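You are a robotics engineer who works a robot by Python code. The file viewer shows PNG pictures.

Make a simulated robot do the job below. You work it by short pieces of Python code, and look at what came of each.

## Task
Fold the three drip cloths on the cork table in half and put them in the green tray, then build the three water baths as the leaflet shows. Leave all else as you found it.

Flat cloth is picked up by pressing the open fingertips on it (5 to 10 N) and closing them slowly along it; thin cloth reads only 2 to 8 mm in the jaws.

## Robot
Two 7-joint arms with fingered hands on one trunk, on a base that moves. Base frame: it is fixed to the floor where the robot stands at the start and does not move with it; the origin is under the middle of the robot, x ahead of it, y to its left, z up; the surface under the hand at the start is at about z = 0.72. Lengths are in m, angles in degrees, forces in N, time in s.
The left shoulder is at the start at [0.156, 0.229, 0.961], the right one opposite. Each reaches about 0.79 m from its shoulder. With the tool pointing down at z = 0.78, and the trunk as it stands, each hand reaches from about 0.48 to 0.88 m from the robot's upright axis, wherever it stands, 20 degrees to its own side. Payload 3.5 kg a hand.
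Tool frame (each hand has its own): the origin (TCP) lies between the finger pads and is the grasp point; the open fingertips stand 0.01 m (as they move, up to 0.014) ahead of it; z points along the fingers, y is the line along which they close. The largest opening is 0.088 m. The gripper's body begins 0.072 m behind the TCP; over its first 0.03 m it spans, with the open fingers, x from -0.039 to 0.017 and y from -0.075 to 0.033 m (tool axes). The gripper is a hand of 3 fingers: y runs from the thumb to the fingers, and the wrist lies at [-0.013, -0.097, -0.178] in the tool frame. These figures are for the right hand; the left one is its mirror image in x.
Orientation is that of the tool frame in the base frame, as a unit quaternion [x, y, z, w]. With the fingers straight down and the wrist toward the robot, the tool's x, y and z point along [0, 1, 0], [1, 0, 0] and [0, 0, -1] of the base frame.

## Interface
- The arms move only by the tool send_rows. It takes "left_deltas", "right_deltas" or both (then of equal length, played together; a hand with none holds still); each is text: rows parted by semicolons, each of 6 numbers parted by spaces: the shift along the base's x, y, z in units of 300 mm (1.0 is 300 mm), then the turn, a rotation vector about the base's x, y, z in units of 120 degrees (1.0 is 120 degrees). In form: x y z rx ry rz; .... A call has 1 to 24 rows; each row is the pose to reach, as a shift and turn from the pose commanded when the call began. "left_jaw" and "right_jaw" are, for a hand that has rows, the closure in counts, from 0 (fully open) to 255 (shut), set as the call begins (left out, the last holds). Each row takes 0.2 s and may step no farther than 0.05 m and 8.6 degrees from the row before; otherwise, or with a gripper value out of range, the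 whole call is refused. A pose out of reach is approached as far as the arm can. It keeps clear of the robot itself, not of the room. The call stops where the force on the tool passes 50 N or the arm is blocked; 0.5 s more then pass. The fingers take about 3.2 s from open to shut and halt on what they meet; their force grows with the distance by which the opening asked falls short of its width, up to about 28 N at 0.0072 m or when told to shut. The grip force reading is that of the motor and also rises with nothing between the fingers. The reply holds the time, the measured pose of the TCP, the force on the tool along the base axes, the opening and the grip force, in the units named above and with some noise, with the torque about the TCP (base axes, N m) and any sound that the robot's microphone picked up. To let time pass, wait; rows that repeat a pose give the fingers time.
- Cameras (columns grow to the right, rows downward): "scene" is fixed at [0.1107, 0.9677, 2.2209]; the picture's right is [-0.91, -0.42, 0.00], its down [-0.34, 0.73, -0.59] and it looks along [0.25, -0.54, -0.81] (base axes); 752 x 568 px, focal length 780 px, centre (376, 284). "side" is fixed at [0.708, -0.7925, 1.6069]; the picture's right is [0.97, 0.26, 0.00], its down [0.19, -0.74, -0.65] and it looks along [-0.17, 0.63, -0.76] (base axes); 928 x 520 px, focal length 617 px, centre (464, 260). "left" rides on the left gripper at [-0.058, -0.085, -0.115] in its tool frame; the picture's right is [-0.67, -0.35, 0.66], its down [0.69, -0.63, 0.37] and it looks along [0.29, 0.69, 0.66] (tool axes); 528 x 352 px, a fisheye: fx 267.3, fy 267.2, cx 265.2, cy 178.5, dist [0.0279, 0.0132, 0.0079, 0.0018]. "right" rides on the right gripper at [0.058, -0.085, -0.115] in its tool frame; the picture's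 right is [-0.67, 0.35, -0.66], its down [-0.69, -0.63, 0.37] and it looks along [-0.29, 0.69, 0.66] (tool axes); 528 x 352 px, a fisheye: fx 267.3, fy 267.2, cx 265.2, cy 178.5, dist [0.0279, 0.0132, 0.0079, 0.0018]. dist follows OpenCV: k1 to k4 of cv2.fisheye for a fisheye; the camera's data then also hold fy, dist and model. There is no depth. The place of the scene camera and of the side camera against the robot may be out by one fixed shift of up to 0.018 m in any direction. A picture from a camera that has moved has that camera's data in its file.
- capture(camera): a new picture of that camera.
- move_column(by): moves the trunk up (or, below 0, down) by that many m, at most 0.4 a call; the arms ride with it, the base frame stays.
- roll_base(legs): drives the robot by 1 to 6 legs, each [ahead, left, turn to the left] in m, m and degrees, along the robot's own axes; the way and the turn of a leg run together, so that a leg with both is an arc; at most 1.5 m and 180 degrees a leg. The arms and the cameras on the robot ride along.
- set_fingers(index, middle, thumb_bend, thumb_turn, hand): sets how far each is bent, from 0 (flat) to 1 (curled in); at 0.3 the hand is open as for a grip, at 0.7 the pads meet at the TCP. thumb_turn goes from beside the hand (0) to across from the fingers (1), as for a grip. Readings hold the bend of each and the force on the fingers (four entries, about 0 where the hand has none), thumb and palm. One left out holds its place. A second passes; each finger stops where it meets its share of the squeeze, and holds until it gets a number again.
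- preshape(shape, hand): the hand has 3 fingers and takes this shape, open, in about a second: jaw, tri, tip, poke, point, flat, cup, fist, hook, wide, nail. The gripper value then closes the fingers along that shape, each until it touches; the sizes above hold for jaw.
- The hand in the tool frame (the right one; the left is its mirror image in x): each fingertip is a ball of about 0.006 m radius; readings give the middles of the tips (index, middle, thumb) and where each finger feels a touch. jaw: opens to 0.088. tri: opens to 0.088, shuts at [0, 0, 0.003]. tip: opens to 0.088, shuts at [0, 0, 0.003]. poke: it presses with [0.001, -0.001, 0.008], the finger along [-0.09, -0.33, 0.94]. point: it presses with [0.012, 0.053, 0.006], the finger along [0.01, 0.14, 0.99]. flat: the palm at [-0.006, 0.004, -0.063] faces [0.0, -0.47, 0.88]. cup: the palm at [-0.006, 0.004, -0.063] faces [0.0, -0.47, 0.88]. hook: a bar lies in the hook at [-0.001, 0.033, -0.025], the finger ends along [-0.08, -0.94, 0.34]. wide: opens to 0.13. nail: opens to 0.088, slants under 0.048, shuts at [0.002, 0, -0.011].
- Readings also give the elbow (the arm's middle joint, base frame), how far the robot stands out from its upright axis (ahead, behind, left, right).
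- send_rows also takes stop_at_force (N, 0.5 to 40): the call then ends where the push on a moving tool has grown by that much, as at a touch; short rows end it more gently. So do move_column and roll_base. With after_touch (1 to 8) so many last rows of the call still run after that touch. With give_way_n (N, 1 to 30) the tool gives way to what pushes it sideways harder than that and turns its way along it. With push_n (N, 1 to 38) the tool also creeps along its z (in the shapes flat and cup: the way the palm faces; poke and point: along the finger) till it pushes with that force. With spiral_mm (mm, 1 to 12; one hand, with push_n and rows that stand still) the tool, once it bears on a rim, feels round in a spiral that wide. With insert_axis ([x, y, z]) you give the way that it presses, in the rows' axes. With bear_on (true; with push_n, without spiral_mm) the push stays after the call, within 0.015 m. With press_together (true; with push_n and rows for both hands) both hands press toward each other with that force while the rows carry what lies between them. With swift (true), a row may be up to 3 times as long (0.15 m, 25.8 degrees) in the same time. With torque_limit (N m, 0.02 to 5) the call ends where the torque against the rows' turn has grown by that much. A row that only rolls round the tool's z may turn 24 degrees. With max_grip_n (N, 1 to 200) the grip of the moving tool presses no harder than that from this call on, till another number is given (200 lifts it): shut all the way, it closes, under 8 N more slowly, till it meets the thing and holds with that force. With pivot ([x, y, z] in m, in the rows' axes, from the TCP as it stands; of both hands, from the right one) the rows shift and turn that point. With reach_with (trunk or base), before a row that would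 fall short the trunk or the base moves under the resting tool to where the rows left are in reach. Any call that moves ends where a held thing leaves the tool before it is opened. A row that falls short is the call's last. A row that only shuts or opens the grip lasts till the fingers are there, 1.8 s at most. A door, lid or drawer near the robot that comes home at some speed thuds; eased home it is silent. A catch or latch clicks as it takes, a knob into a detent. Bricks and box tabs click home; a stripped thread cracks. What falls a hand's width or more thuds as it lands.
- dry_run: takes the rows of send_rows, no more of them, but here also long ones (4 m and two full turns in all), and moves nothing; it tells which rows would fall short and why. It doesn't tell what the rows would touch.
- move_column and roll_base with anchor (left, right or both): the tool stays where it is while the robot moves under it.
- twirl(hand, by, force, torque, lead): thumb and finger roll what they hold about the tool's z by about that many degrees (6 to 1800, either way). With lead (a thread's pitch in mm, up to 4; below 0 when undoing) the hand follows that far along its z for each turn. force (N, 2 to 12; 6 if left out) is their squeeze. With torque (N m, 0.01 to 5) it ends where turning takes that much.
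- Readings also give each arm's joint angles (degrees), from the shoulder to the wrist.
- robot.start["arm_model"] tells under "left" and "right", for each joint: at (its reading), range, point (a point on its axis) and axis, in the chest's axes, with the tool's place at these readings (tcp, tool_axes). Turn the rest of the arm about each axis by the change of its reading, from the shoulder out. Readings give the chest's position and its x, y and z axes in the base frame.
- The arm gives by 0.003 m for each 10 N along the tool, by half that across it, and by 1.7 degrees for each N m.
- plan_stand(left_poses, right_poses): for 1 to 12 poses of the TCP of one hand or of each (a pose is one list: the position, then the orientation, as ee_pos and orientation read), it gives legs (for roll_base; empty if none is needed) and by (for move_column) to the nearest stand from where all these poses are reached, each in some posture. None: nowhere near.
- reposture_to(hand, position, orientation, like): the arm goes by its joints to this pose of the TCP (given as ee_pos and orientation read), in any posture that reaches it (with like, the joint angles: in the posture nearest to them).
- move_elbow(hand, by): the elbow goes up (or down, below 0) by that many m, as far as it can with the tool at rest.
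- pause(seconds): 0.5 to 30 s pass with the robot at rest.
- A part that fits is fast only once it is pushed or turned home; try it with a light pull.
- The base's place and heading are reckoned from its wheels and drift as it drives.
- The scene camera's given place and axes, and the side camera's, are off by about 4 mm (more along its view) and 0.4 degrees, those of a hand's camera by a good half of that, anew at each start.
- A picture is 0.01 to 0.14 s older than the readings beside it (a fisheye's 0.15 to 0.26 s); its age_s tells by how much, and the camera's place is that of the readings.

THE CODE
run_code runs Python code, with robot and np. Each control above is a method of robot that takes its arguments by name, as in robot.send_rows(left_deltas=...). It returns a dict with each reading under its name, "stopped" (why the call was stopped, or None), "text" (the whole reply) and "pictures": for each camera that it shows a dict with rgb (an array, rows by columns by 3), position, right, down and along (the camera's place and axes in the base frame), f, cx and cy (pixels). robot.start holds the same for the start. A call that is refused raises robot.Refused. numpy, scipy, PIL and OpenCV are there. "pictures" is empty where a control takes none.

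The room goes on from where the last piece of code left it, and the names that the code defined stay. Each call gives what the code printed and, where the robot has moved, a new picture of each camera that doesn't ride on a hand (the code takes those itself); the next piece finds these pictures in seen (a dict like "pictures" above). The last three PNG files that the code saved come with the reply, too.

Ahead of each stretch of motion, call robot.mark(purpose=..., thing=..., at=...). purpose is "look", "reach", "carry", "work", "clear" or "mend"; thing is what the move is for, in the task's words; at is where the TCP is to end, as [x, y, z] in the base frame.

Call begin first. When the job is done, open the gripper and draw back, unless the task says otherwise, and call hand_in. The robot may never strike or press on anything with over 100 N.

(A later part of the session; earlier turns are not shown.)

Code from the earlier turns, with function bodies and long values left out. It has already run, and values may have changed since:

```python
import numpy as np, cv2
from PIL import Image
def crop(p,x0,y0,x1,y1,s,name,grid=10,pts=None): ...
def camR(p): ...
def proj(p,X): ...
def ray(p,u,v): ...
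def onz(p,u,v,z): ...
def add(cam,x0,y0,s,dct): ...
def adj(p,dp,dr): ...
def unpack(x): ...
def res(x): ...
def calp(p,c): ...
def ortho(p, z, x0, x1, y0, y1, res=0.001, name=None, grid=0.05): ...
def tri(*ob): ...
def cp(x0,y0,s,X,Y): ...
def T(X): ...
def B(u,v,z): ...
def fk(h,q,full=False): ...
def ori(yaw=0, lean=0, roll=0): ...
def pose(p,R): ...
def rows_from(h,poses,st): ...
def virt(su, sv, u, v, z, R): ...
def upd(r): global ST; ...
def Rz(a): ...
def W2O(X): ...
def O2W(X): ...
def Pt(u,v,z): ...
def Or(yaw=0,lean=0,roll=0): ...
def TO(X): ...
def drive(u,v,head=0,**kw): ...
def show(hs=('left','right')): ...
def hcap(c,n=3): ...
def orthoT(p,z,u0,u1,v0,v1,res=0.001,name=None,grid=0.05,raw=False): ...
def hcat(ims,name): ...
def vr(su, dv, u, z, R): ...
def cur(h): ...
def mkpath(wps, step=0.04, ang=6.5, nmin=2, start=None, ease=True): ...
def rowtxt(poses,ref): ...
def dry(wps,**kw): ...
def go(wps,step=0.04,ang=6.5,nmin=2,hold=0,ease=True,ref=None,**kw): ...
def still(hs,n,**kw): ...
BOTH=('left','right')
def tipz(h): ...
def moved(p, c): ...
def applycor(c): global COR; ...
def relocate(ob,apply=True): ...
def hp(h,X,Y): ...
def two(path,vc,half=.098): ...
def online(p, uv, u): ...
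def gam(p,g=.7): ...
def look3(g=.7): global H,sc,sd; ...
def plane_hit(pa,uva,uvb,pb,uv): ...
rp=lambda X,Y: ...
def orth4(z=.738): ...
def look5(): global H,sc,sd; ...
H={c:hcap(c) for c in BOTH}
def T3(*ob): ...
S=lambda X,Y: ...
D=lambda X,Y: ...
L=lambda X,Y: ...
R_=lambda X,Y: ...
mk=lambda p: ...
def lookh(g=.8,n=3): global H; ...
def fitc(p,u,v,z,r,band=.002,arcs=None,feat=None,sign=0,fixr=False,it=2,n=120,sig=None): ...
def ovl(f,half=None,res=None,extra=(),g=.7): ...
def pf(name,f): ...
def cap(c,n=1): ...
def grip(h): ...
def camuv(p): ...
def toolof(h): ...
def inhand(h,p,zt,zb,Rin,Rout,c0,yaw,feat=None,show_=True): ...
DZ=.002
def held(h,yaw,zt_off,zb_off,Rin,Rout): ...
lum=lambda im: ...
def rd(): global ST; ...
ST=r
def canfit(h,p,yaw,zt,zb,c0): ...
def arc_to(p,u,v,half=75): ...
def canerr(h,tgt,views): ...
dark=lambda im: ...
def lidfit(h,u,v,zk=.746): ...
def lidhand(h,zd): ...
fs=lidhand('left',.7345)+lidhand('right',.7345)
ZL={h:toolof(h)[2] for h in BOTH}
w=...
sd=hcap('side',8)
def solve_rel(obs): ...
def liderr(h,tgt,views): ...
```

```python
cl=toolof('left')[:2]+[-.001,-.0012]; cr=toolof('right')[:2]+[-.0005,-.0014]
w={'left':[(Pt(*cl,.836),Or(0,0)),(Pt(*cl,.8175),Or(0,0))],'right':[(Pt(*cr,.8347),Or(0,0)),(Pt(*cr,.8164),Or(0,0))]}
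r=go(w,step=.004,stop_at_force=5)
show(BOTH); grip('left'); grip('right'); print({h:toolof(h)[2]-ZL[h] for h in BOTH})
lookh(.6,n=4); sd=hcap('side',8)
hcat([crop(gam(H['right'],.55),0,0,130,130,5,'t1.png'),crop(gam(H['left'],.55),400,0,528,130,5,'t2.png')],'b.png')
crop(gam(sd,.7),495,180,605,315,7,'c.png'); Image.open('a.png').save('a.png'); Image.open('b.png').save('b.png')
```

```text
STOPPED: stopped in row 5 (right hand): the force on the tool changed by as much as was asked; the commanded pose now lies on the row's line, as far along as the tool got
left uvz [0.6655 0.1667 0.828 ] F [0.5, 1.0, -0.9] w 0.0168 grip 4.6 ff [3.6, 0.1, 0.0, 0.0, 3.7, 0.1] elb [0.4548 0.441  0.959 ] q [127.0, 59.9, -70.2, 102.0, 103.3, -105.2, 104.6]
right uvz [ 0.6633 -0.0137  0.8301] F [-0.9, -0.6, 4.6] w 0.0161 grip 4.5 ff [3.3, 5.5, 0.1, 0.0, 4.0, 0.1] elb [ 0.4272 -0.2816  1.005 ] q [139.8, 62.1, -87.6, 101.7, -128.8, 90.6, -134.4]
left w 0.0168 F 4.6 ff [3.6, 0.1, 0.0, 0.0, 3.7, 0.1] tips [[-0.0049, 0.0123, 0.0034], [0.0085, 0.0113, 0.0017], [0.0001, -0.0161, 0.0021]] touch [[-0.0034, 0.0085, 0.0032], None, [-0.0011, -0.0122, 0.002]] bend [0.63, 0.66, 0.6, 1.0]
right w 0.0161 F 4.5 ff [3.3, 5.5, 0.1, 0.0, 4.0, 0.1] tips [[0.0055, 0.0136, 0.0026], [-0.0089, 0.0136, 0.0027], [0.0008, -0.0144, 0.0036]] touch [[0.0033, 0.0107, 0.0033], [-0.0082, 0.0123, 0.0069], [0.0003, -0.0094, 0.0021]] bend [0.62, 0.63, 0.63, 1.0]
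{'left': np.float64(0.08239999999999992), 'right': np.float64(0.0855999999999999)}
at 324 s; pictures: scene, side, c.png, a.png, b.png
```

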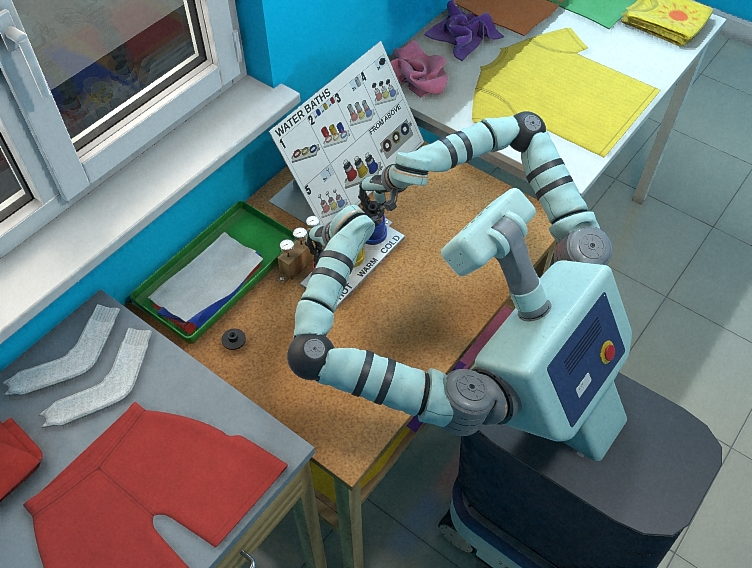

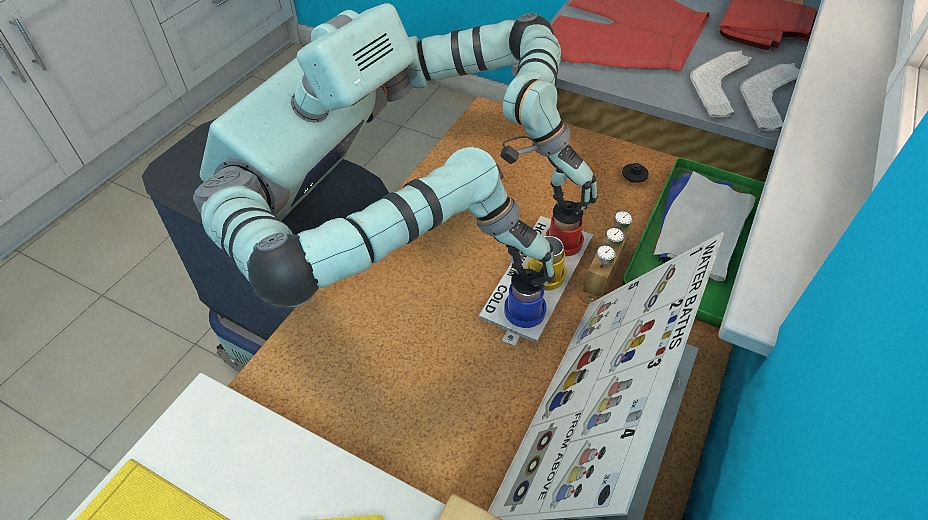

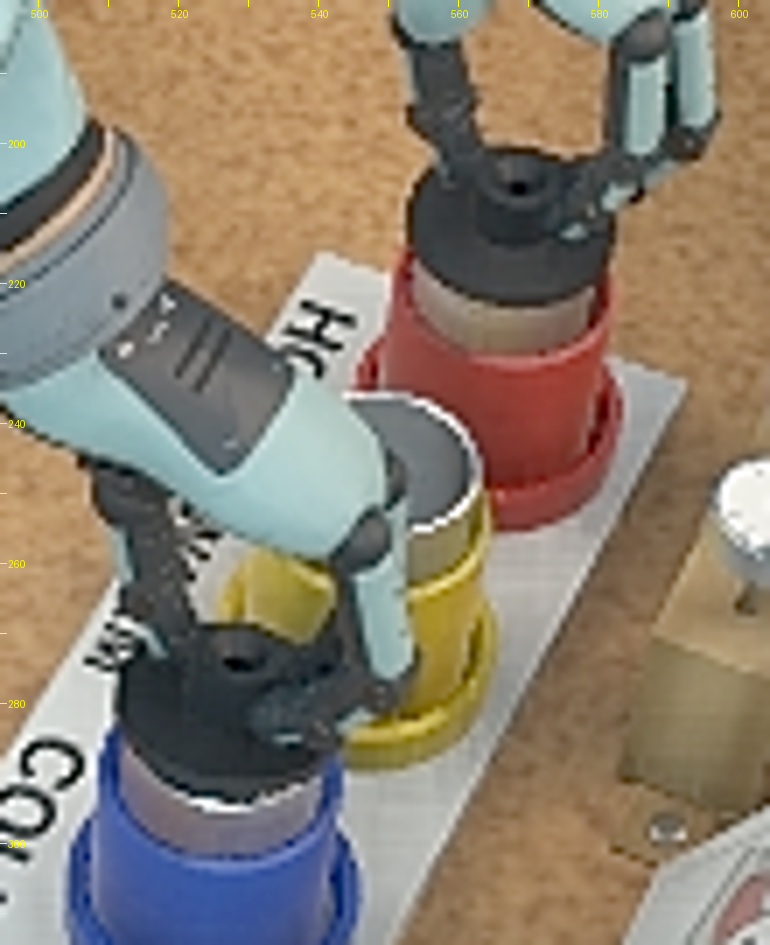

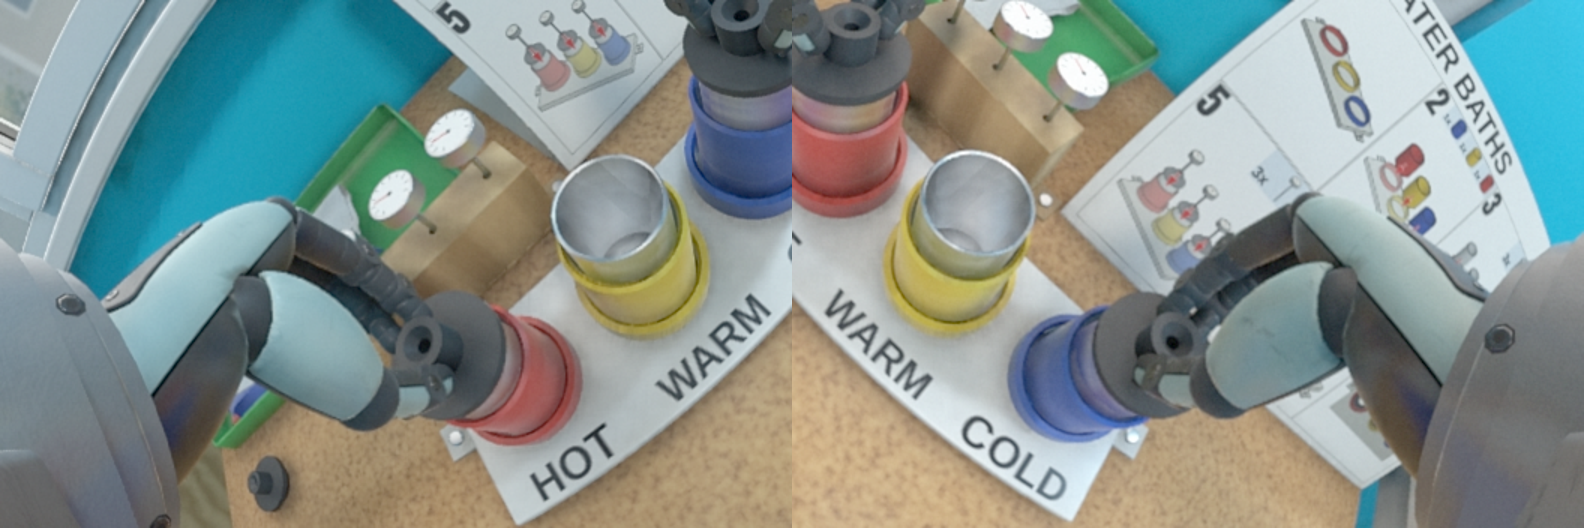

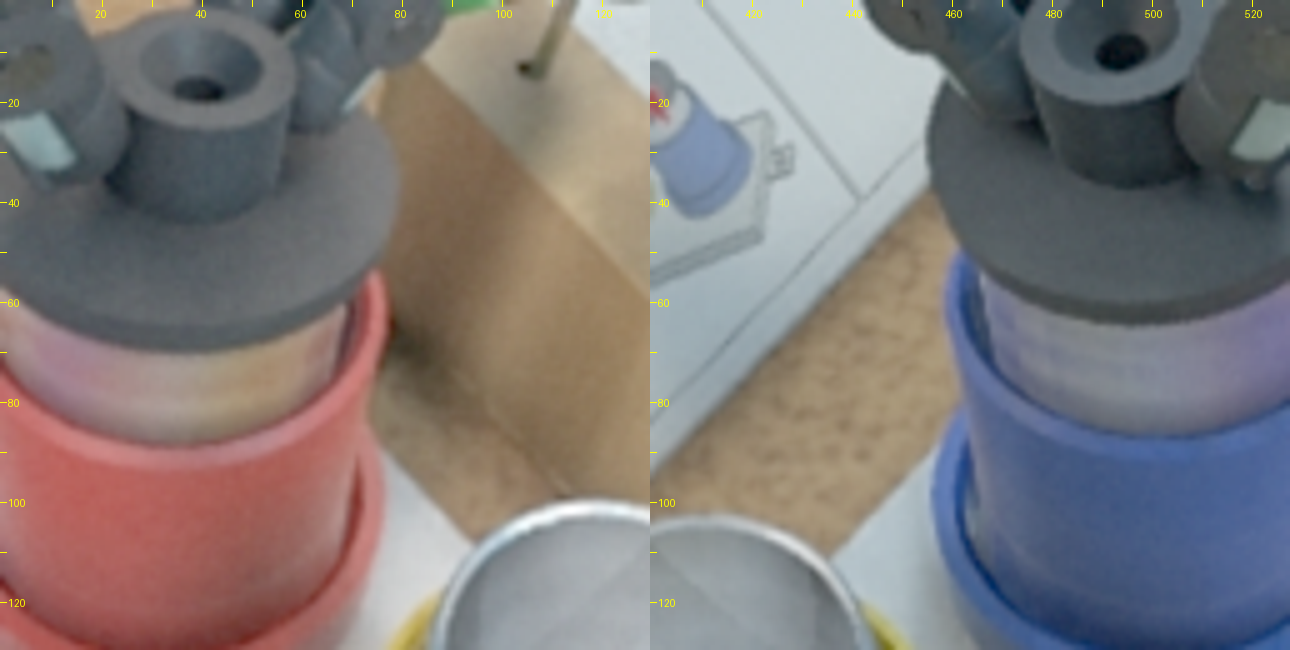

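```python
t=toolof('right'); zd=.7335+t[2]-ZL['right']
fs=lidhand('right',zd); t2=toolof('left'); fs+=lidhand('left',.7335+t2[2]-ZL['left'])
print(t,t2)
for h,tg in (('right',(.663,-.0135)),('left',(.6637,.166))):
    f=fitc(H[h],*tg,.786+DZ,.0249,band=.0015,it=3,arcs=arc_to(H[h],*tg,60),fixr=True,n=180,feat=lambda im: im.max(2)-im.min(2),sign=1); pf(h+' sleeve',f)
hcat([ovl(f,half=.032 if f['r']>.02 else .014,g=.5) for f in fs],'b.png')
hcat([orthoT(gam(sd,.6),.8048,.625,.70,-.05,.025,.00015,grid=.01),orthoT(gam(sd,.6),.8048,.625,.70,.13,.205,.00015,grid=.01)],'c.png')
```

```text
right disc u 0.6598 v -0.0142 z 0.8191 D 0.0530 inl 15/43
right funnel u 0.6603 v -0.0165 z 0.8336 D 0.0142 inl 16/60
left disc u 0.6612 v 0.1646 z 0.8159 D 0.0530 inl 31/43
left funnel u 0.6622 v 0.1652 z 0.8304 D 0.0142 inl 49/60
[ 0.6633 -0.0137  0.8301] [0.6655 0.1667 0.828 ]
right sleeve u 0.6628 v -0.0148 z 0.7880 D 0.0498 inl 35/60
left sleeve u 0.6636 v 0.1657 z 0.7880 D 0.0498 inl 36/60
at 324 s; pictures: b.png, c.png
```

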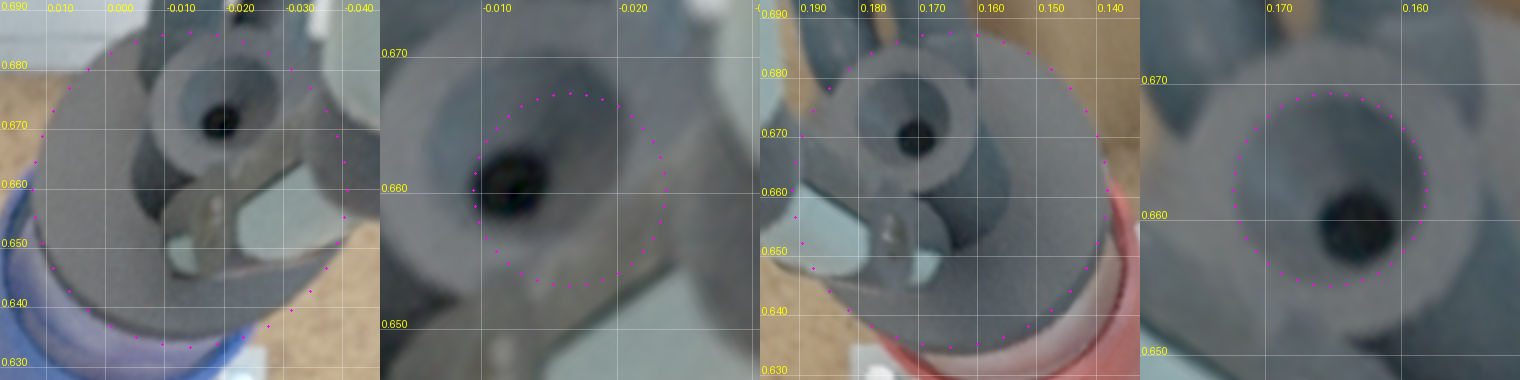

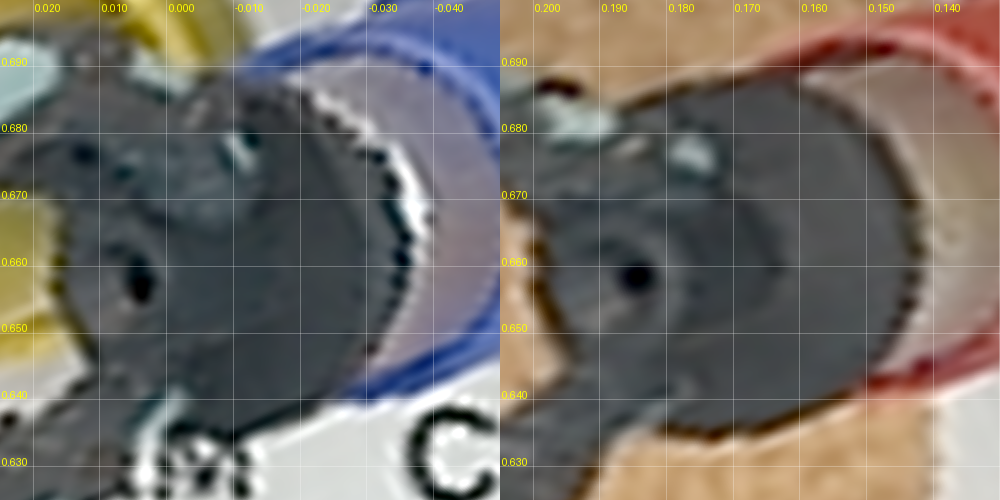

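```python
robot.mark(purpose='mend',thing='lid on the blue bath',at=[float(x) for x in Pt(.662,-.011,.82)])
t=toolof('right'); cr=t[:2]+[-.0015,.003]; cl=toolof('left')[:2]
w={'left':[(Pt(*cl,.8275),Or(0,0)),(Pt(*cl,.827),Or(0,0)),(Pt(*cl,.8185),Or(0,0))],
   'right':[(Pt(t[0]-.0003,t[1]+.0005,t[2]+.002),Or(0,0)),(Pt(*cr,t[2]+.002),Or(0,0)),(Pt(*cr,.818),Or(0,0))]}
r=go(w,step=.003,stop_at_force=5)
show(BOTH); grip('left'); grip('right'); print({h:toolof(h)[2]-ZL[h] for h in BOTH})
lookh(.6,n=4); sd=hcap('side',8)
hcat([crop(gam(H['right'],.55),0,0,130,130,5,'t1.png'),crop(gam(H['left'],.55),400,0,528,130,5,'t2.png')],'b.png')
crop(gam(sd,.7),495,180,605,315,7,'c.png'); Image.open('a.png').save('a.png'); Image.open('b.png').save('b.png')
```

```text
STOPPED: stopped in row 8 (right hand): the force on the tool changed by as much as was asked; the commanded pose now lies on the row's line, as far along as the tool got
left uvz [0.6662 0.1673 0.8247] F [-0.9, -0.8, 0.4] w 0.0171 grip 4.8 ff [4.7, 0.1, 0.0, 0.0, 4.6, 0.0] elb [0.4546 0.442  0.957 ] q [126.7, 59.9, -70.2, 101.9, 103.3, -104.9, 104.8]
right uvz [ 0.6622 -0.0109  0.8249] F [-1.3, -1.4, 2.6] w 0.0157 grip 4.4 ff [3.0, 1.1, 0.1, 0.0, 4.0, 0.1] elb [ 0.4289 -0.2802  1.003 ] q [139.4, 61.8, -87.7, 102.2, -129.3, 90.3, -133.2]
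left w 0.0171 F 4.8 ff [4.7, 0.1, 0.0, 0.0, 4.6, 0.0] tips [[-0.0053, 0.0125, 0.0028], [0.0085, 0.0113, 0.0017], [0.0001, -0.0161, 0.0021]] touch [[-0.0038, 0.0089, 0.0034], None, [-0.0011, -0.0116, 0.0024]] bend [0.64, 0.66, 0.61, 1.0]
right w 0.0157 F 4.4 ff [3.0, 1.1, 0.1, 0.0, 4.0, 0.1] tips [[0.0055, 0.0136, 0.0026], [-0.0089, 0.0148, 0.0041], [0.0011, -0.0142, 0.0022]] touch [[0.0036, 0.0103, 0.0031], [-0.0072, 0.0113, 0.0035], [0.0, -0.0091, 0.0021]] bend [0.63, 0.61, 0.63, 1.0]
{'left': np.float64(0.07909999999999995), 'right': np.float64(0.08039999999999992)}
at 326 s; pictures: scene, side, c.png, a.png, b.png
```

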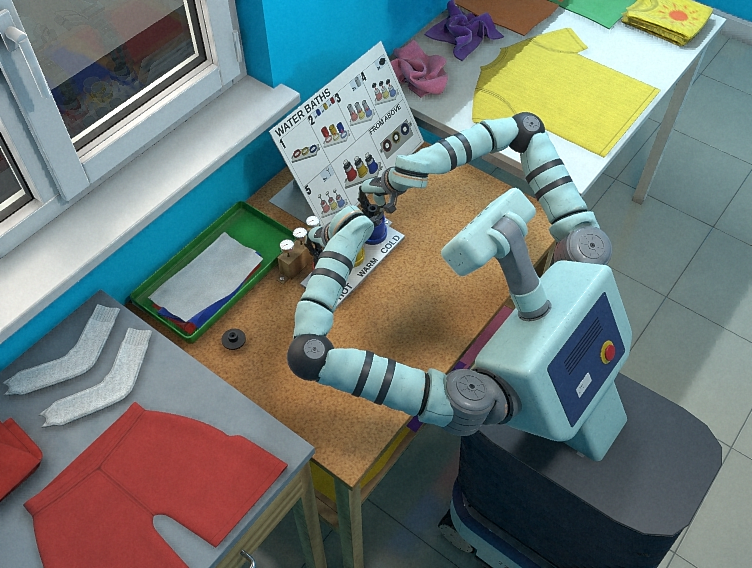

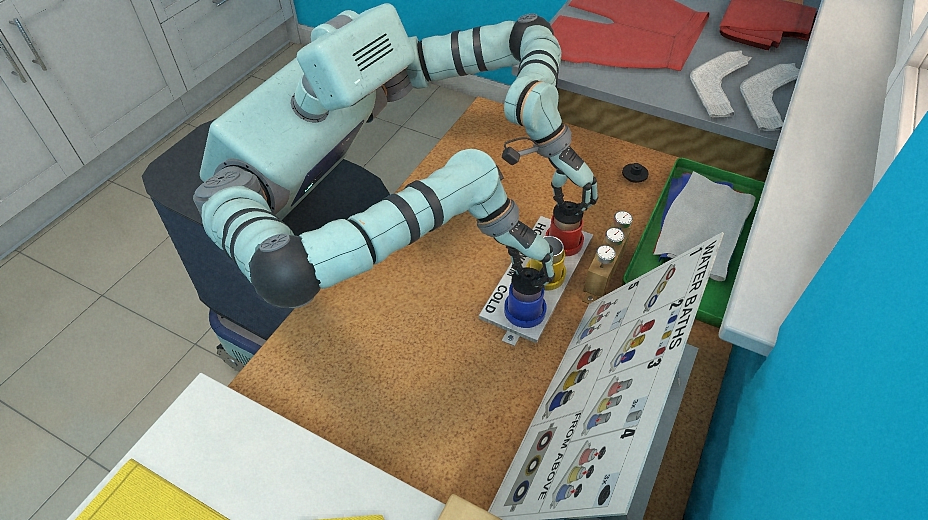

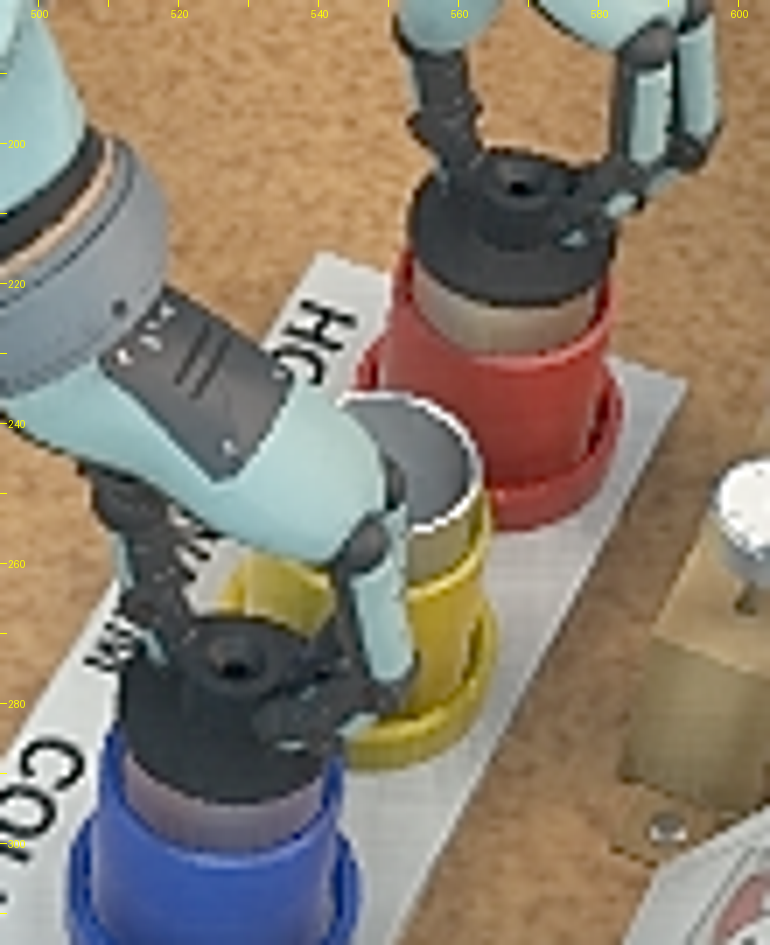

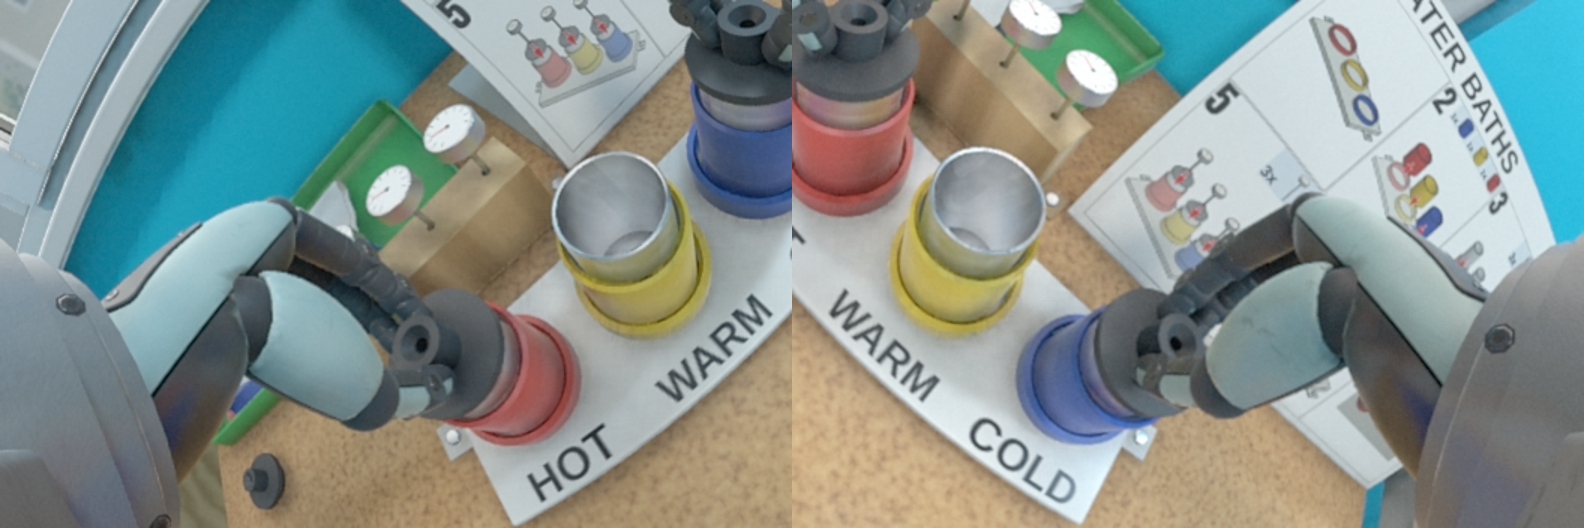

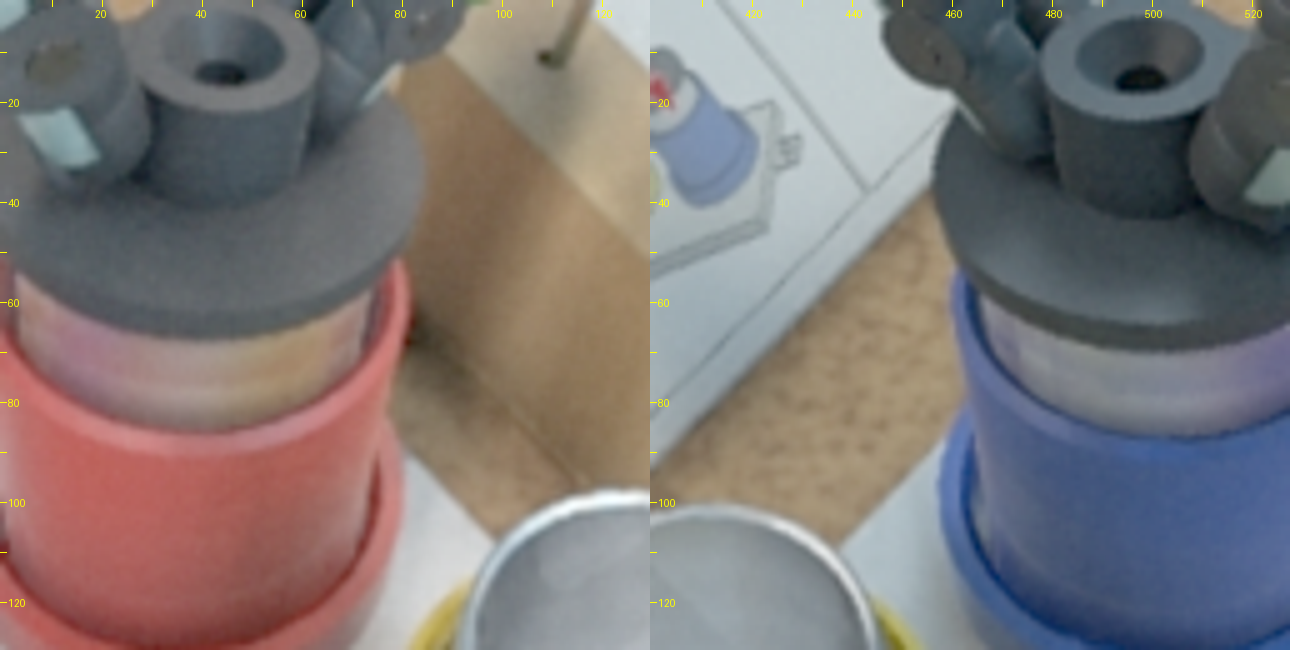

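```python
robot.mark(purpose='clear',thing='lids',at=[float(x) for x in Pt(.665,.167,.855)])
r=still(BOTH,2,left_jaw=165,right_jaw=165)
robot.mark(purpose='reach',thing='third lid',at=[float(x) for x in Pt(.7247,.4216,.746)])
tl,tr=toolof('left'),toolof('right')
w={'left':[(Pt(tl[0],tl[1],.845),Or(0,0)),(Pt(.672,.215,.853),Or(0,0)),(Pt(.70,.36,.83),Or(0,0)),(Pt(.713,.421,.788),Or(0,0))],
   'right':[(Pt(tr[0],tr[1],.845),Or(0,0)),(Pt(.664,-.035,.856),Or(0,0)),(Pt(.668,-.09,.86),Or(-2,0)),(Pt(.67,-.125,.86),Or(-4,0))]}
if dry(w): r=go(w,left_jaw=150,right_jaw=120)
show(BOTH); lookh(.65,n=5); sd=hcap('side',10); sc=hcap('scene',8)
fs=lidfit('left',.7247,.4216)
hcat([ovl(f,half=.032 if f['r']>.02 else .014,g=.5) for f in fs]+[crop(gam(H['right'],.55),60,30,190,170,4,'t1.png')],'b.png')
hcat([crop(gam(sd,.7),495,190,605,330,6,'t1.png'),crop(gam(sc,.7),300,190,400,300,7.5,'t2.png')],'c.png'); Image.open('a.png').save('a.png'); Image.open('b.png').save('b.png')
```

```text
dry 9 rows: every row is in reach
left uvz [0.7128 0.4197 0.7877] F [0.0, -0.2, -0.4] w 0.036 grip 0.0 ff [0.0, 0.0, 0.0, 0.0, 0.0, 0.0] elb [0.3597 0.5625 0.9211] q [104.4, 87.2, -58.8, 93.0, 100.4, -80.8, 58.6]
right uvz [ 0.67   -0.1251  0.8598] F [-0.3, 1.4, 0.6] w 0.0462 grip 0.1 ff [0.0, 0.0, 0.0, 0.1, 0.1, 0.0] elb [ 0.3792 -0.3455  1.005 ] q [140.8, 77.4, -88.0, 102.4, -125.1, 90.4, -146.1]
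left disc u 0.7262 v 0.4195 z 0.7315 D 0.0530 inl 54/67
left funnel u 0.7261 v 0.4198 z 0.7460 D 0.0142 inl 58/60
at 331 s; pictures: scene, side, c.png, a.png, b.png
```

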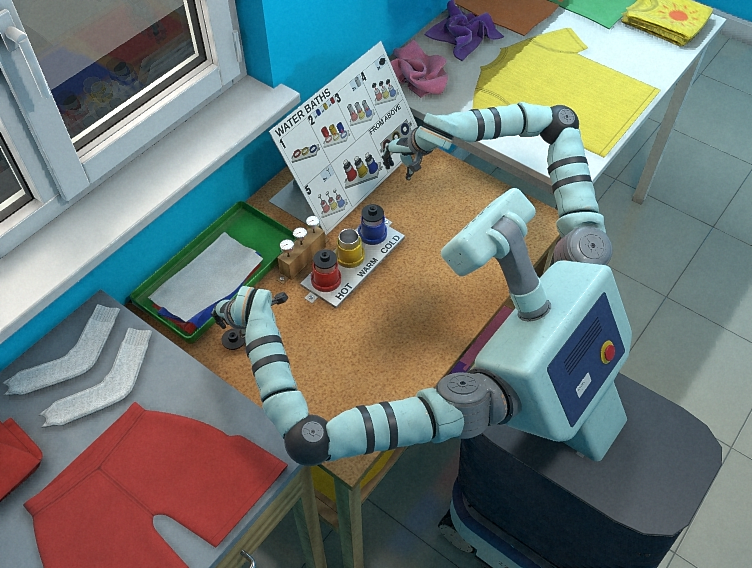

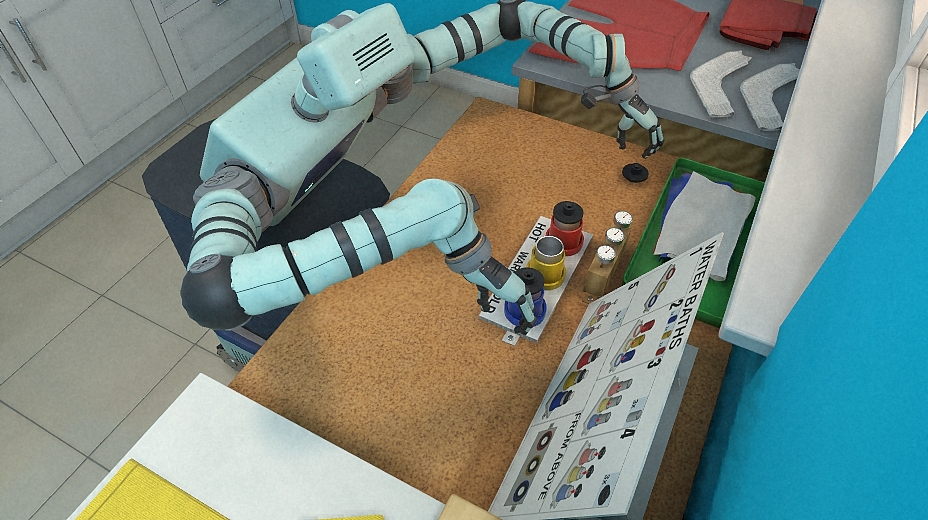

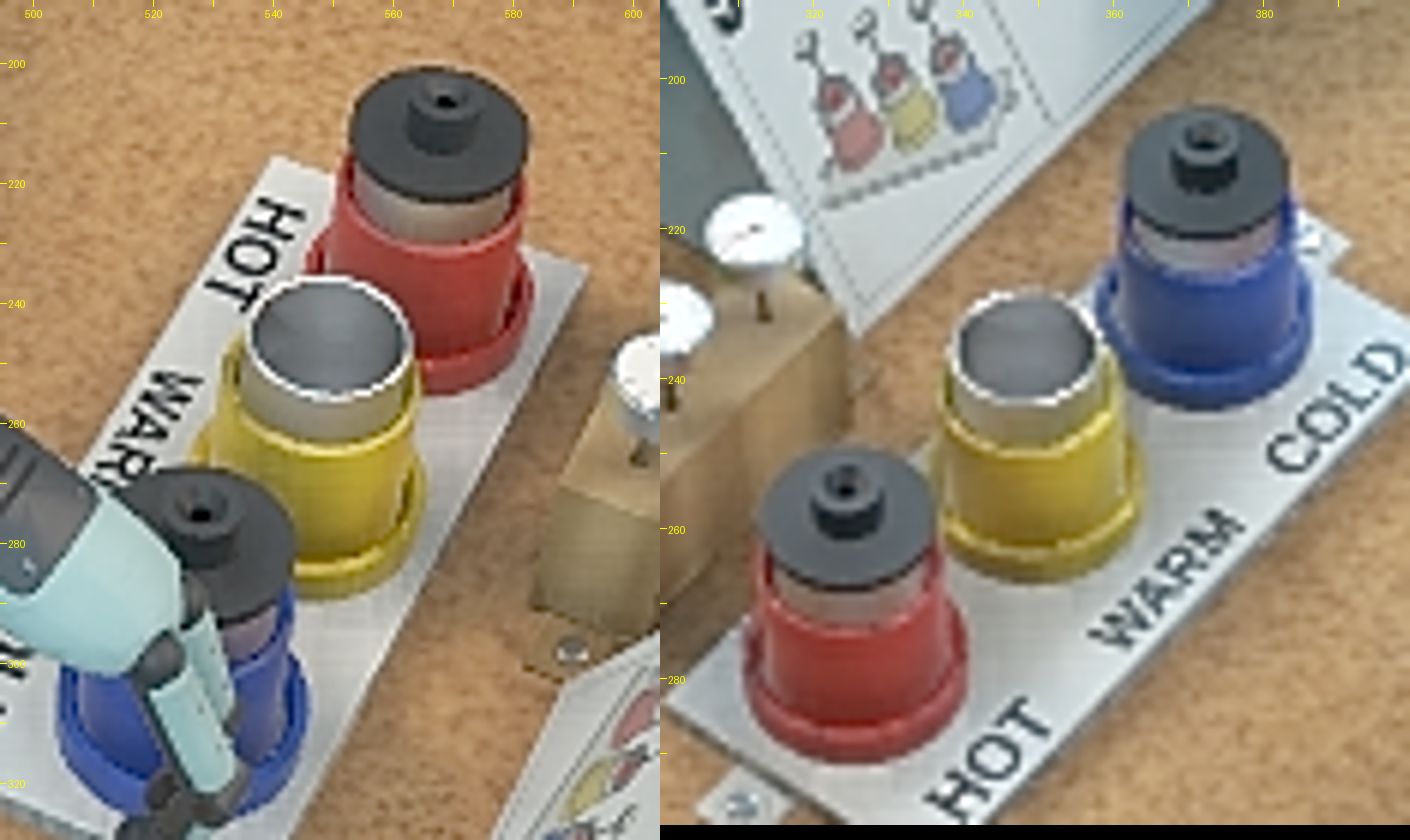

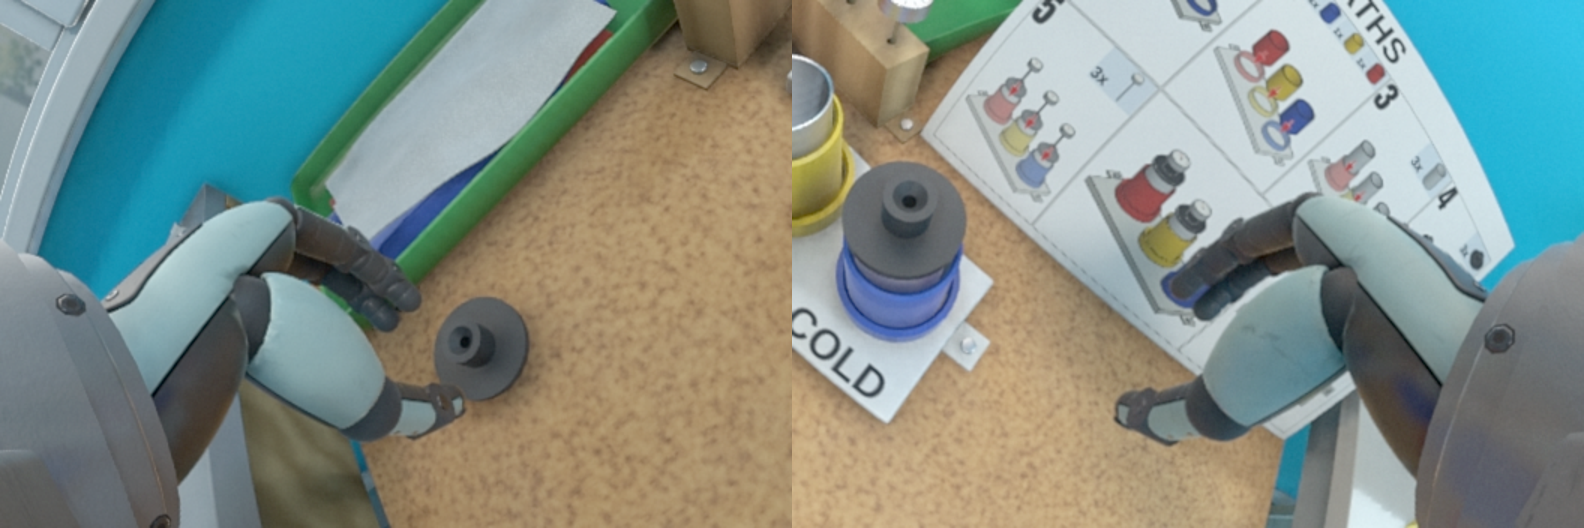

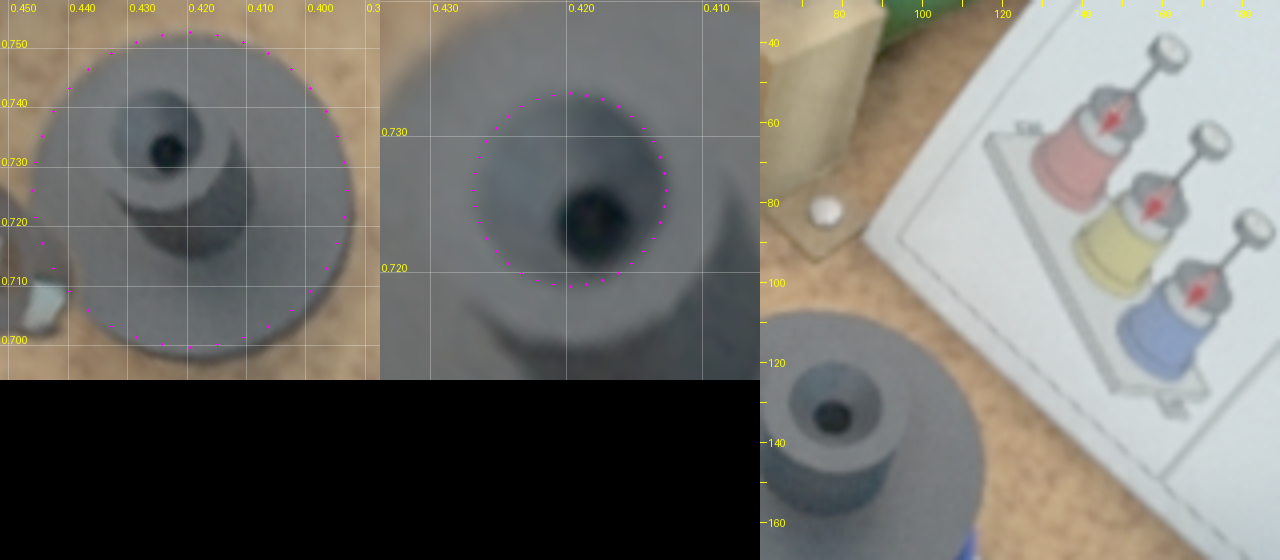

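```python
HBj=dict(H)
w={'left':[(Pt(.7225,.4182,.768),Or(0,0)),(Pt(.725,.4181,.758),Or(0,0)),(Pt(.725,.4181,.7462),Or(0,0))]}
r=go(w,step=.012); show(['left'])
r=still(['left'],5,left_jaw=215,max_grip_n=5)
show(['left']); grip('left'); H['left']=hcap('left',4); ZL['left']=toolof('left')[2]
fs=lidhand('left',.7335); t=toolof('left'); off=np.array([fs[0]['u']-t[0],fs[0]['v']-t[1]]); print(off)
ok=.012<ST['left_width']<.021 and ST['left_finger forces'][4]>2 and np.abs(off).max()<.005
if ok:
    robot.mark(purpose='carry',thing='third lid',at=[float(x) for x in Pt(.665,.079,.826)])
    c=np.array([.6645,.078])-off
    w={'left':[(Pt(.724,.417,.77),Or(0,0)),(Pt(.70,.35,.835),Or(0,0)),(Pt(.672,.22,.868),Or(0,0)),(Pt(.666,.125,.868),Or(0,0)),(Pt(c[0],c[1]+.005,.856),Or(0,0)),(Pt(*c,.839),Or(0,0))]}
    if dry(w): r=go(w,step=.028)
show(['left']); grip('left'); lookh(.65,n=5); sd=hcap('side',8)
hcat(liderr('left',(.6638,.0791),[('own',H['left'],DZ),('side',sd,0)]),'b.png')
hcat([orthoT(gam(sd,.6),.8048,.625,.70,.04,.13,.00015,grid=.01),crop(gam(sd,.7),510,205,590,290,6,'t1.png')],'c.png'); Image.open('a.png').save('a.png'); Image.open('b.png').save('b.png')
```

```text
left uvz [0.7255 0.4186 0.7459] F [0.7, 0.6, 0.4] w 0.036 grip 0.0 ff [0.1, 0.1, 0.1, 0.0, 0.1, 0.0] elb [0.3663 0.5597 0.904 ] q [99.7, 84.9, -59.4, 91.5, 95.1, -74.3, 57.5]
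left uvz [0.7255 0.4185 0.7458] F [0.7, 0.3, 0.4] w 0.0168 grip 4.5 ff [2.3, 1.3, 0.0, 0.0, 3.5, 0.1] elb [0.3663 0.5597 0.904 ] q [99.7, 84.9, -59.4, 91.5, 95.1, -74.3, 57.5]
left w 0.0168 F 4.5 ff [2.3, 1.3, 0.0, 0.0, 3.5, 0.1] tips [[-0.0056, 0.013, 0.0027], [0.0092, 0.0128, 0.003], [0.0, -0.0152, 0.0025]] touch [[-0.0029, 0.0106, 0.0031], [0.0057, 0.0097, 0.0029], [-0.0002, -0.0108, 0.002]] bend [0.64, 0.64, 0.62, 1.0]
left disc u 0.7227 v 0.4198 z 0.7335 D 0.0530 inl 29/43
left funnel u 0.7233 v 0.4208 z 0.7480 D 0.0142 inl 50/60
[-0.00280141  0.00133917]
dry 12 rows: every row is in reach
left uvz [0.6675 0.077  0.8386] F [-0.3, 1.2, 0.1] w 0.0175 grip 4.8 ff [2.4, 1.7, 0.0, 0.0, 4.1, 0.1] elb [0.4763 0.3596 0.972 ] q [133.1, 44.5, -72.9, 90.1, 104.8, -108.6, 110.5]
left w 0.0175 F 4.8 ff [2.4, 1.7, 0.0, 0.0, 4.1, 0.1] tips [[-0.0056, 0.013, 0.0027], [0.0092, 0.0128, 0.003], [0.0008, -0.0146, 0.0015]] touch [[-0.0032, 0.0103, 0.0032], [0.007, 0.0102, 0.0019], [0.0003, -0.0096, 0.0022]] bend [0.64, 0.64, 0.62, 1.0]
left own lid 0.6647 0.0791 (46/60) can 0.6651 0.0796 (51/65)
left side lid 0.6660 0.0778 (23/74) can 0.6637 0.0792 (54/65)
  off [0.0016 0.0009] dz -0.0026 res [ 0.  0. -0. -0.]
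at 339 s; pictures: scene, side, c.png, a.png, b.png
```

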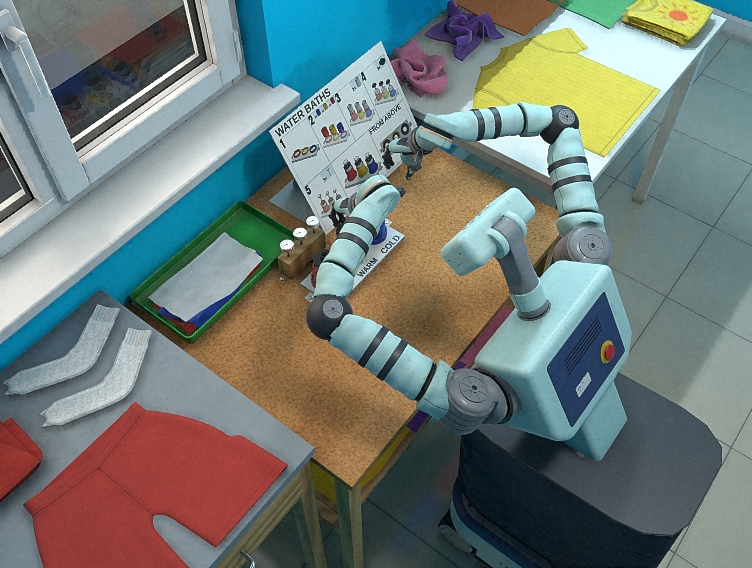

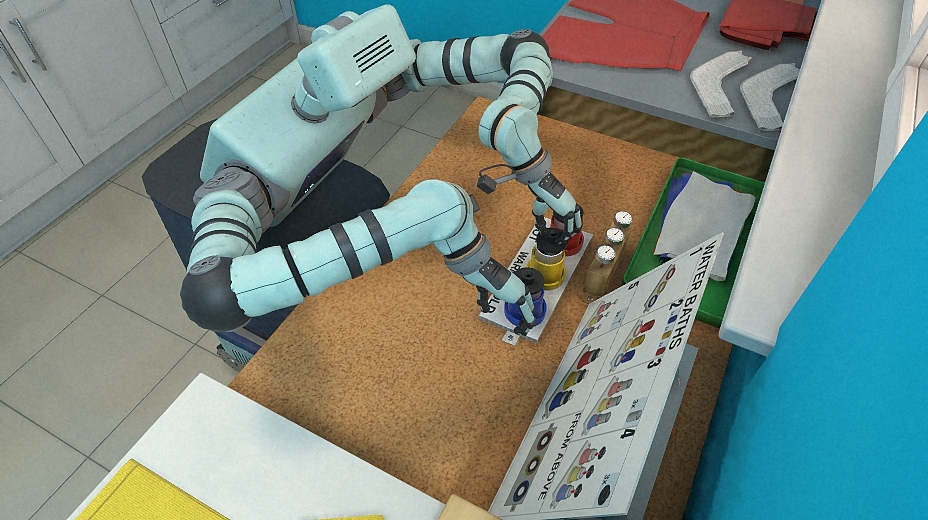

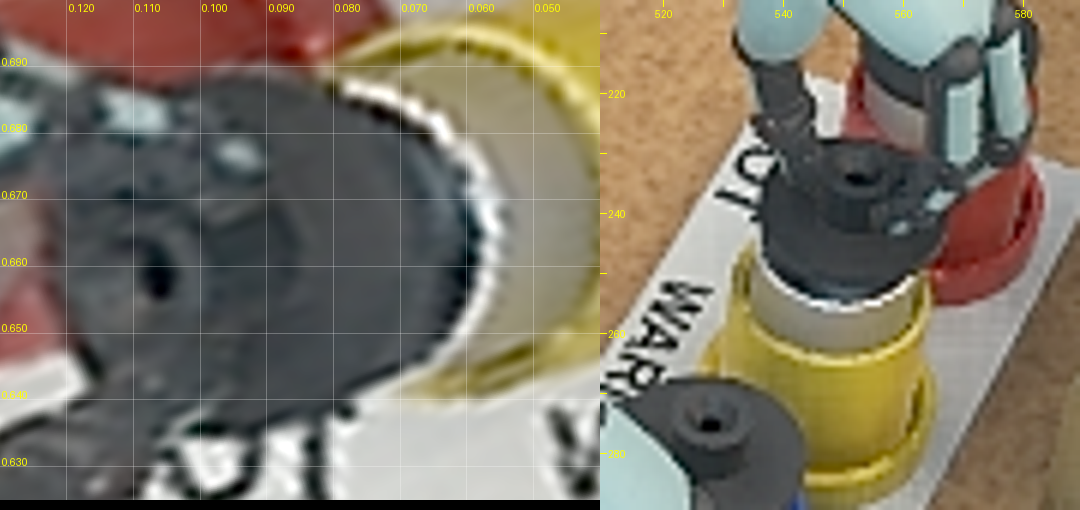

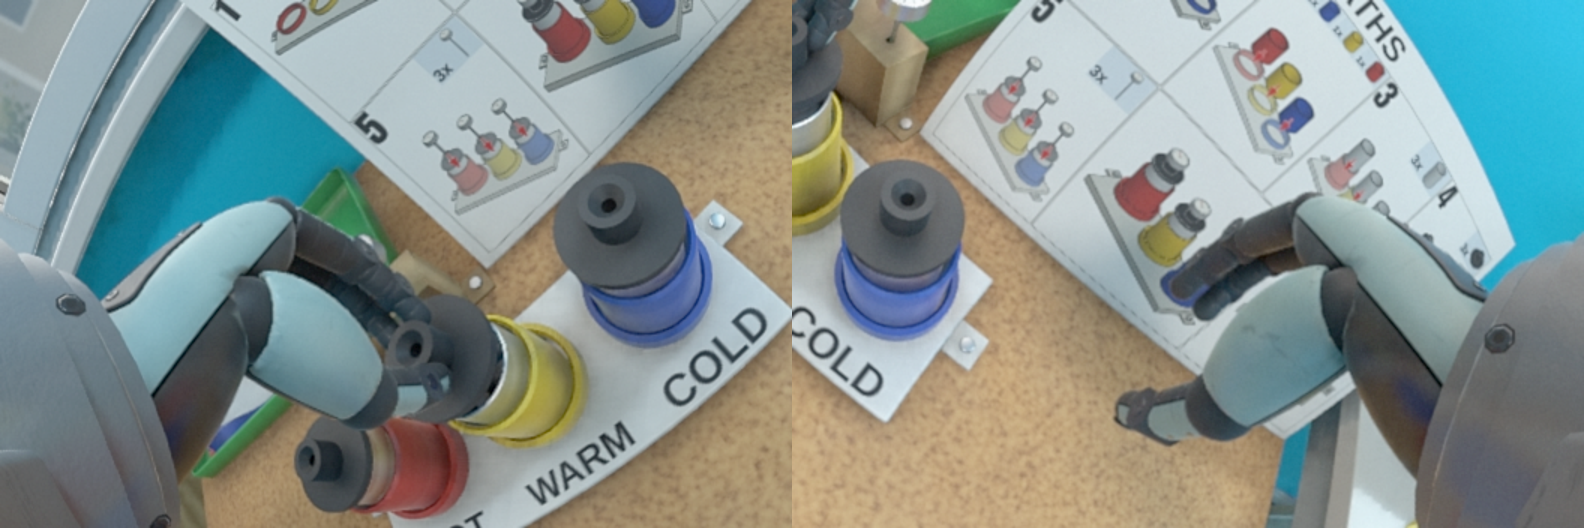

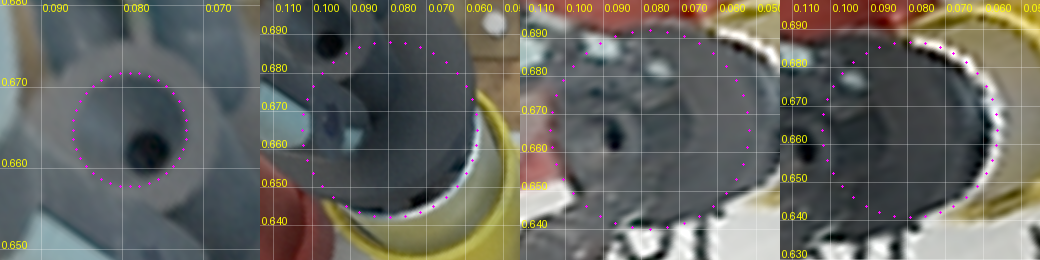

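```python
HBk=dict(H)
cl=toolof('left')[:2]+[-.0014,0]
r=go({'left':[(Pt(*cl,.8355),Or(0,0)),(Pt(*cl,.8235),Or(0,0))]},step=.003,stop_at_force=5)
show(['left']); grip('left'); dz=toolof('left')[2]-ZL['left']; print(dz)
lookh(.65,n=4); sd=hcap('side',8); crop(gam(sd,.7),510,205,590,290,6,'c.png')
```

```text
STOPPED: stopped in row 6 (left hand): the force on the tool changed by as much as was asked; the commanded pose now lies on the row's line, as far along as the tool got
left uvz [0.6653 0.0763 0.8303] F [0.4, -1.5, 3.3] w 0.0175 grip 4.4 ff [2.9, 2.1, 0.0, 0.0, 4.5, 0.0] elb [0.4771 0.3608 0.967 ] q [132.2, 44.6, -73.1, 91.3, 103.9, -107.9, 110.6]
left w 0.0175 F 4.4 ff [2.9, 2.1, 0.0, 0.0, 4.5, 0.0] tips [[-0.0056, 0.013, 0.0027], [0.0092, 0.0128, 0.003], [0.0, -0.0149, 0.0018]] touch [[-0.0032, 0.0096, 0.0024], [0.0077, 0.0094, 0.0028], [0.0004, -0.0094, 0.0021]] bend [0.64, 0.65, 0.62, 1.0]
0.08450000000000002
at 340 s; pictures: scene, side, a.png, c.png
```

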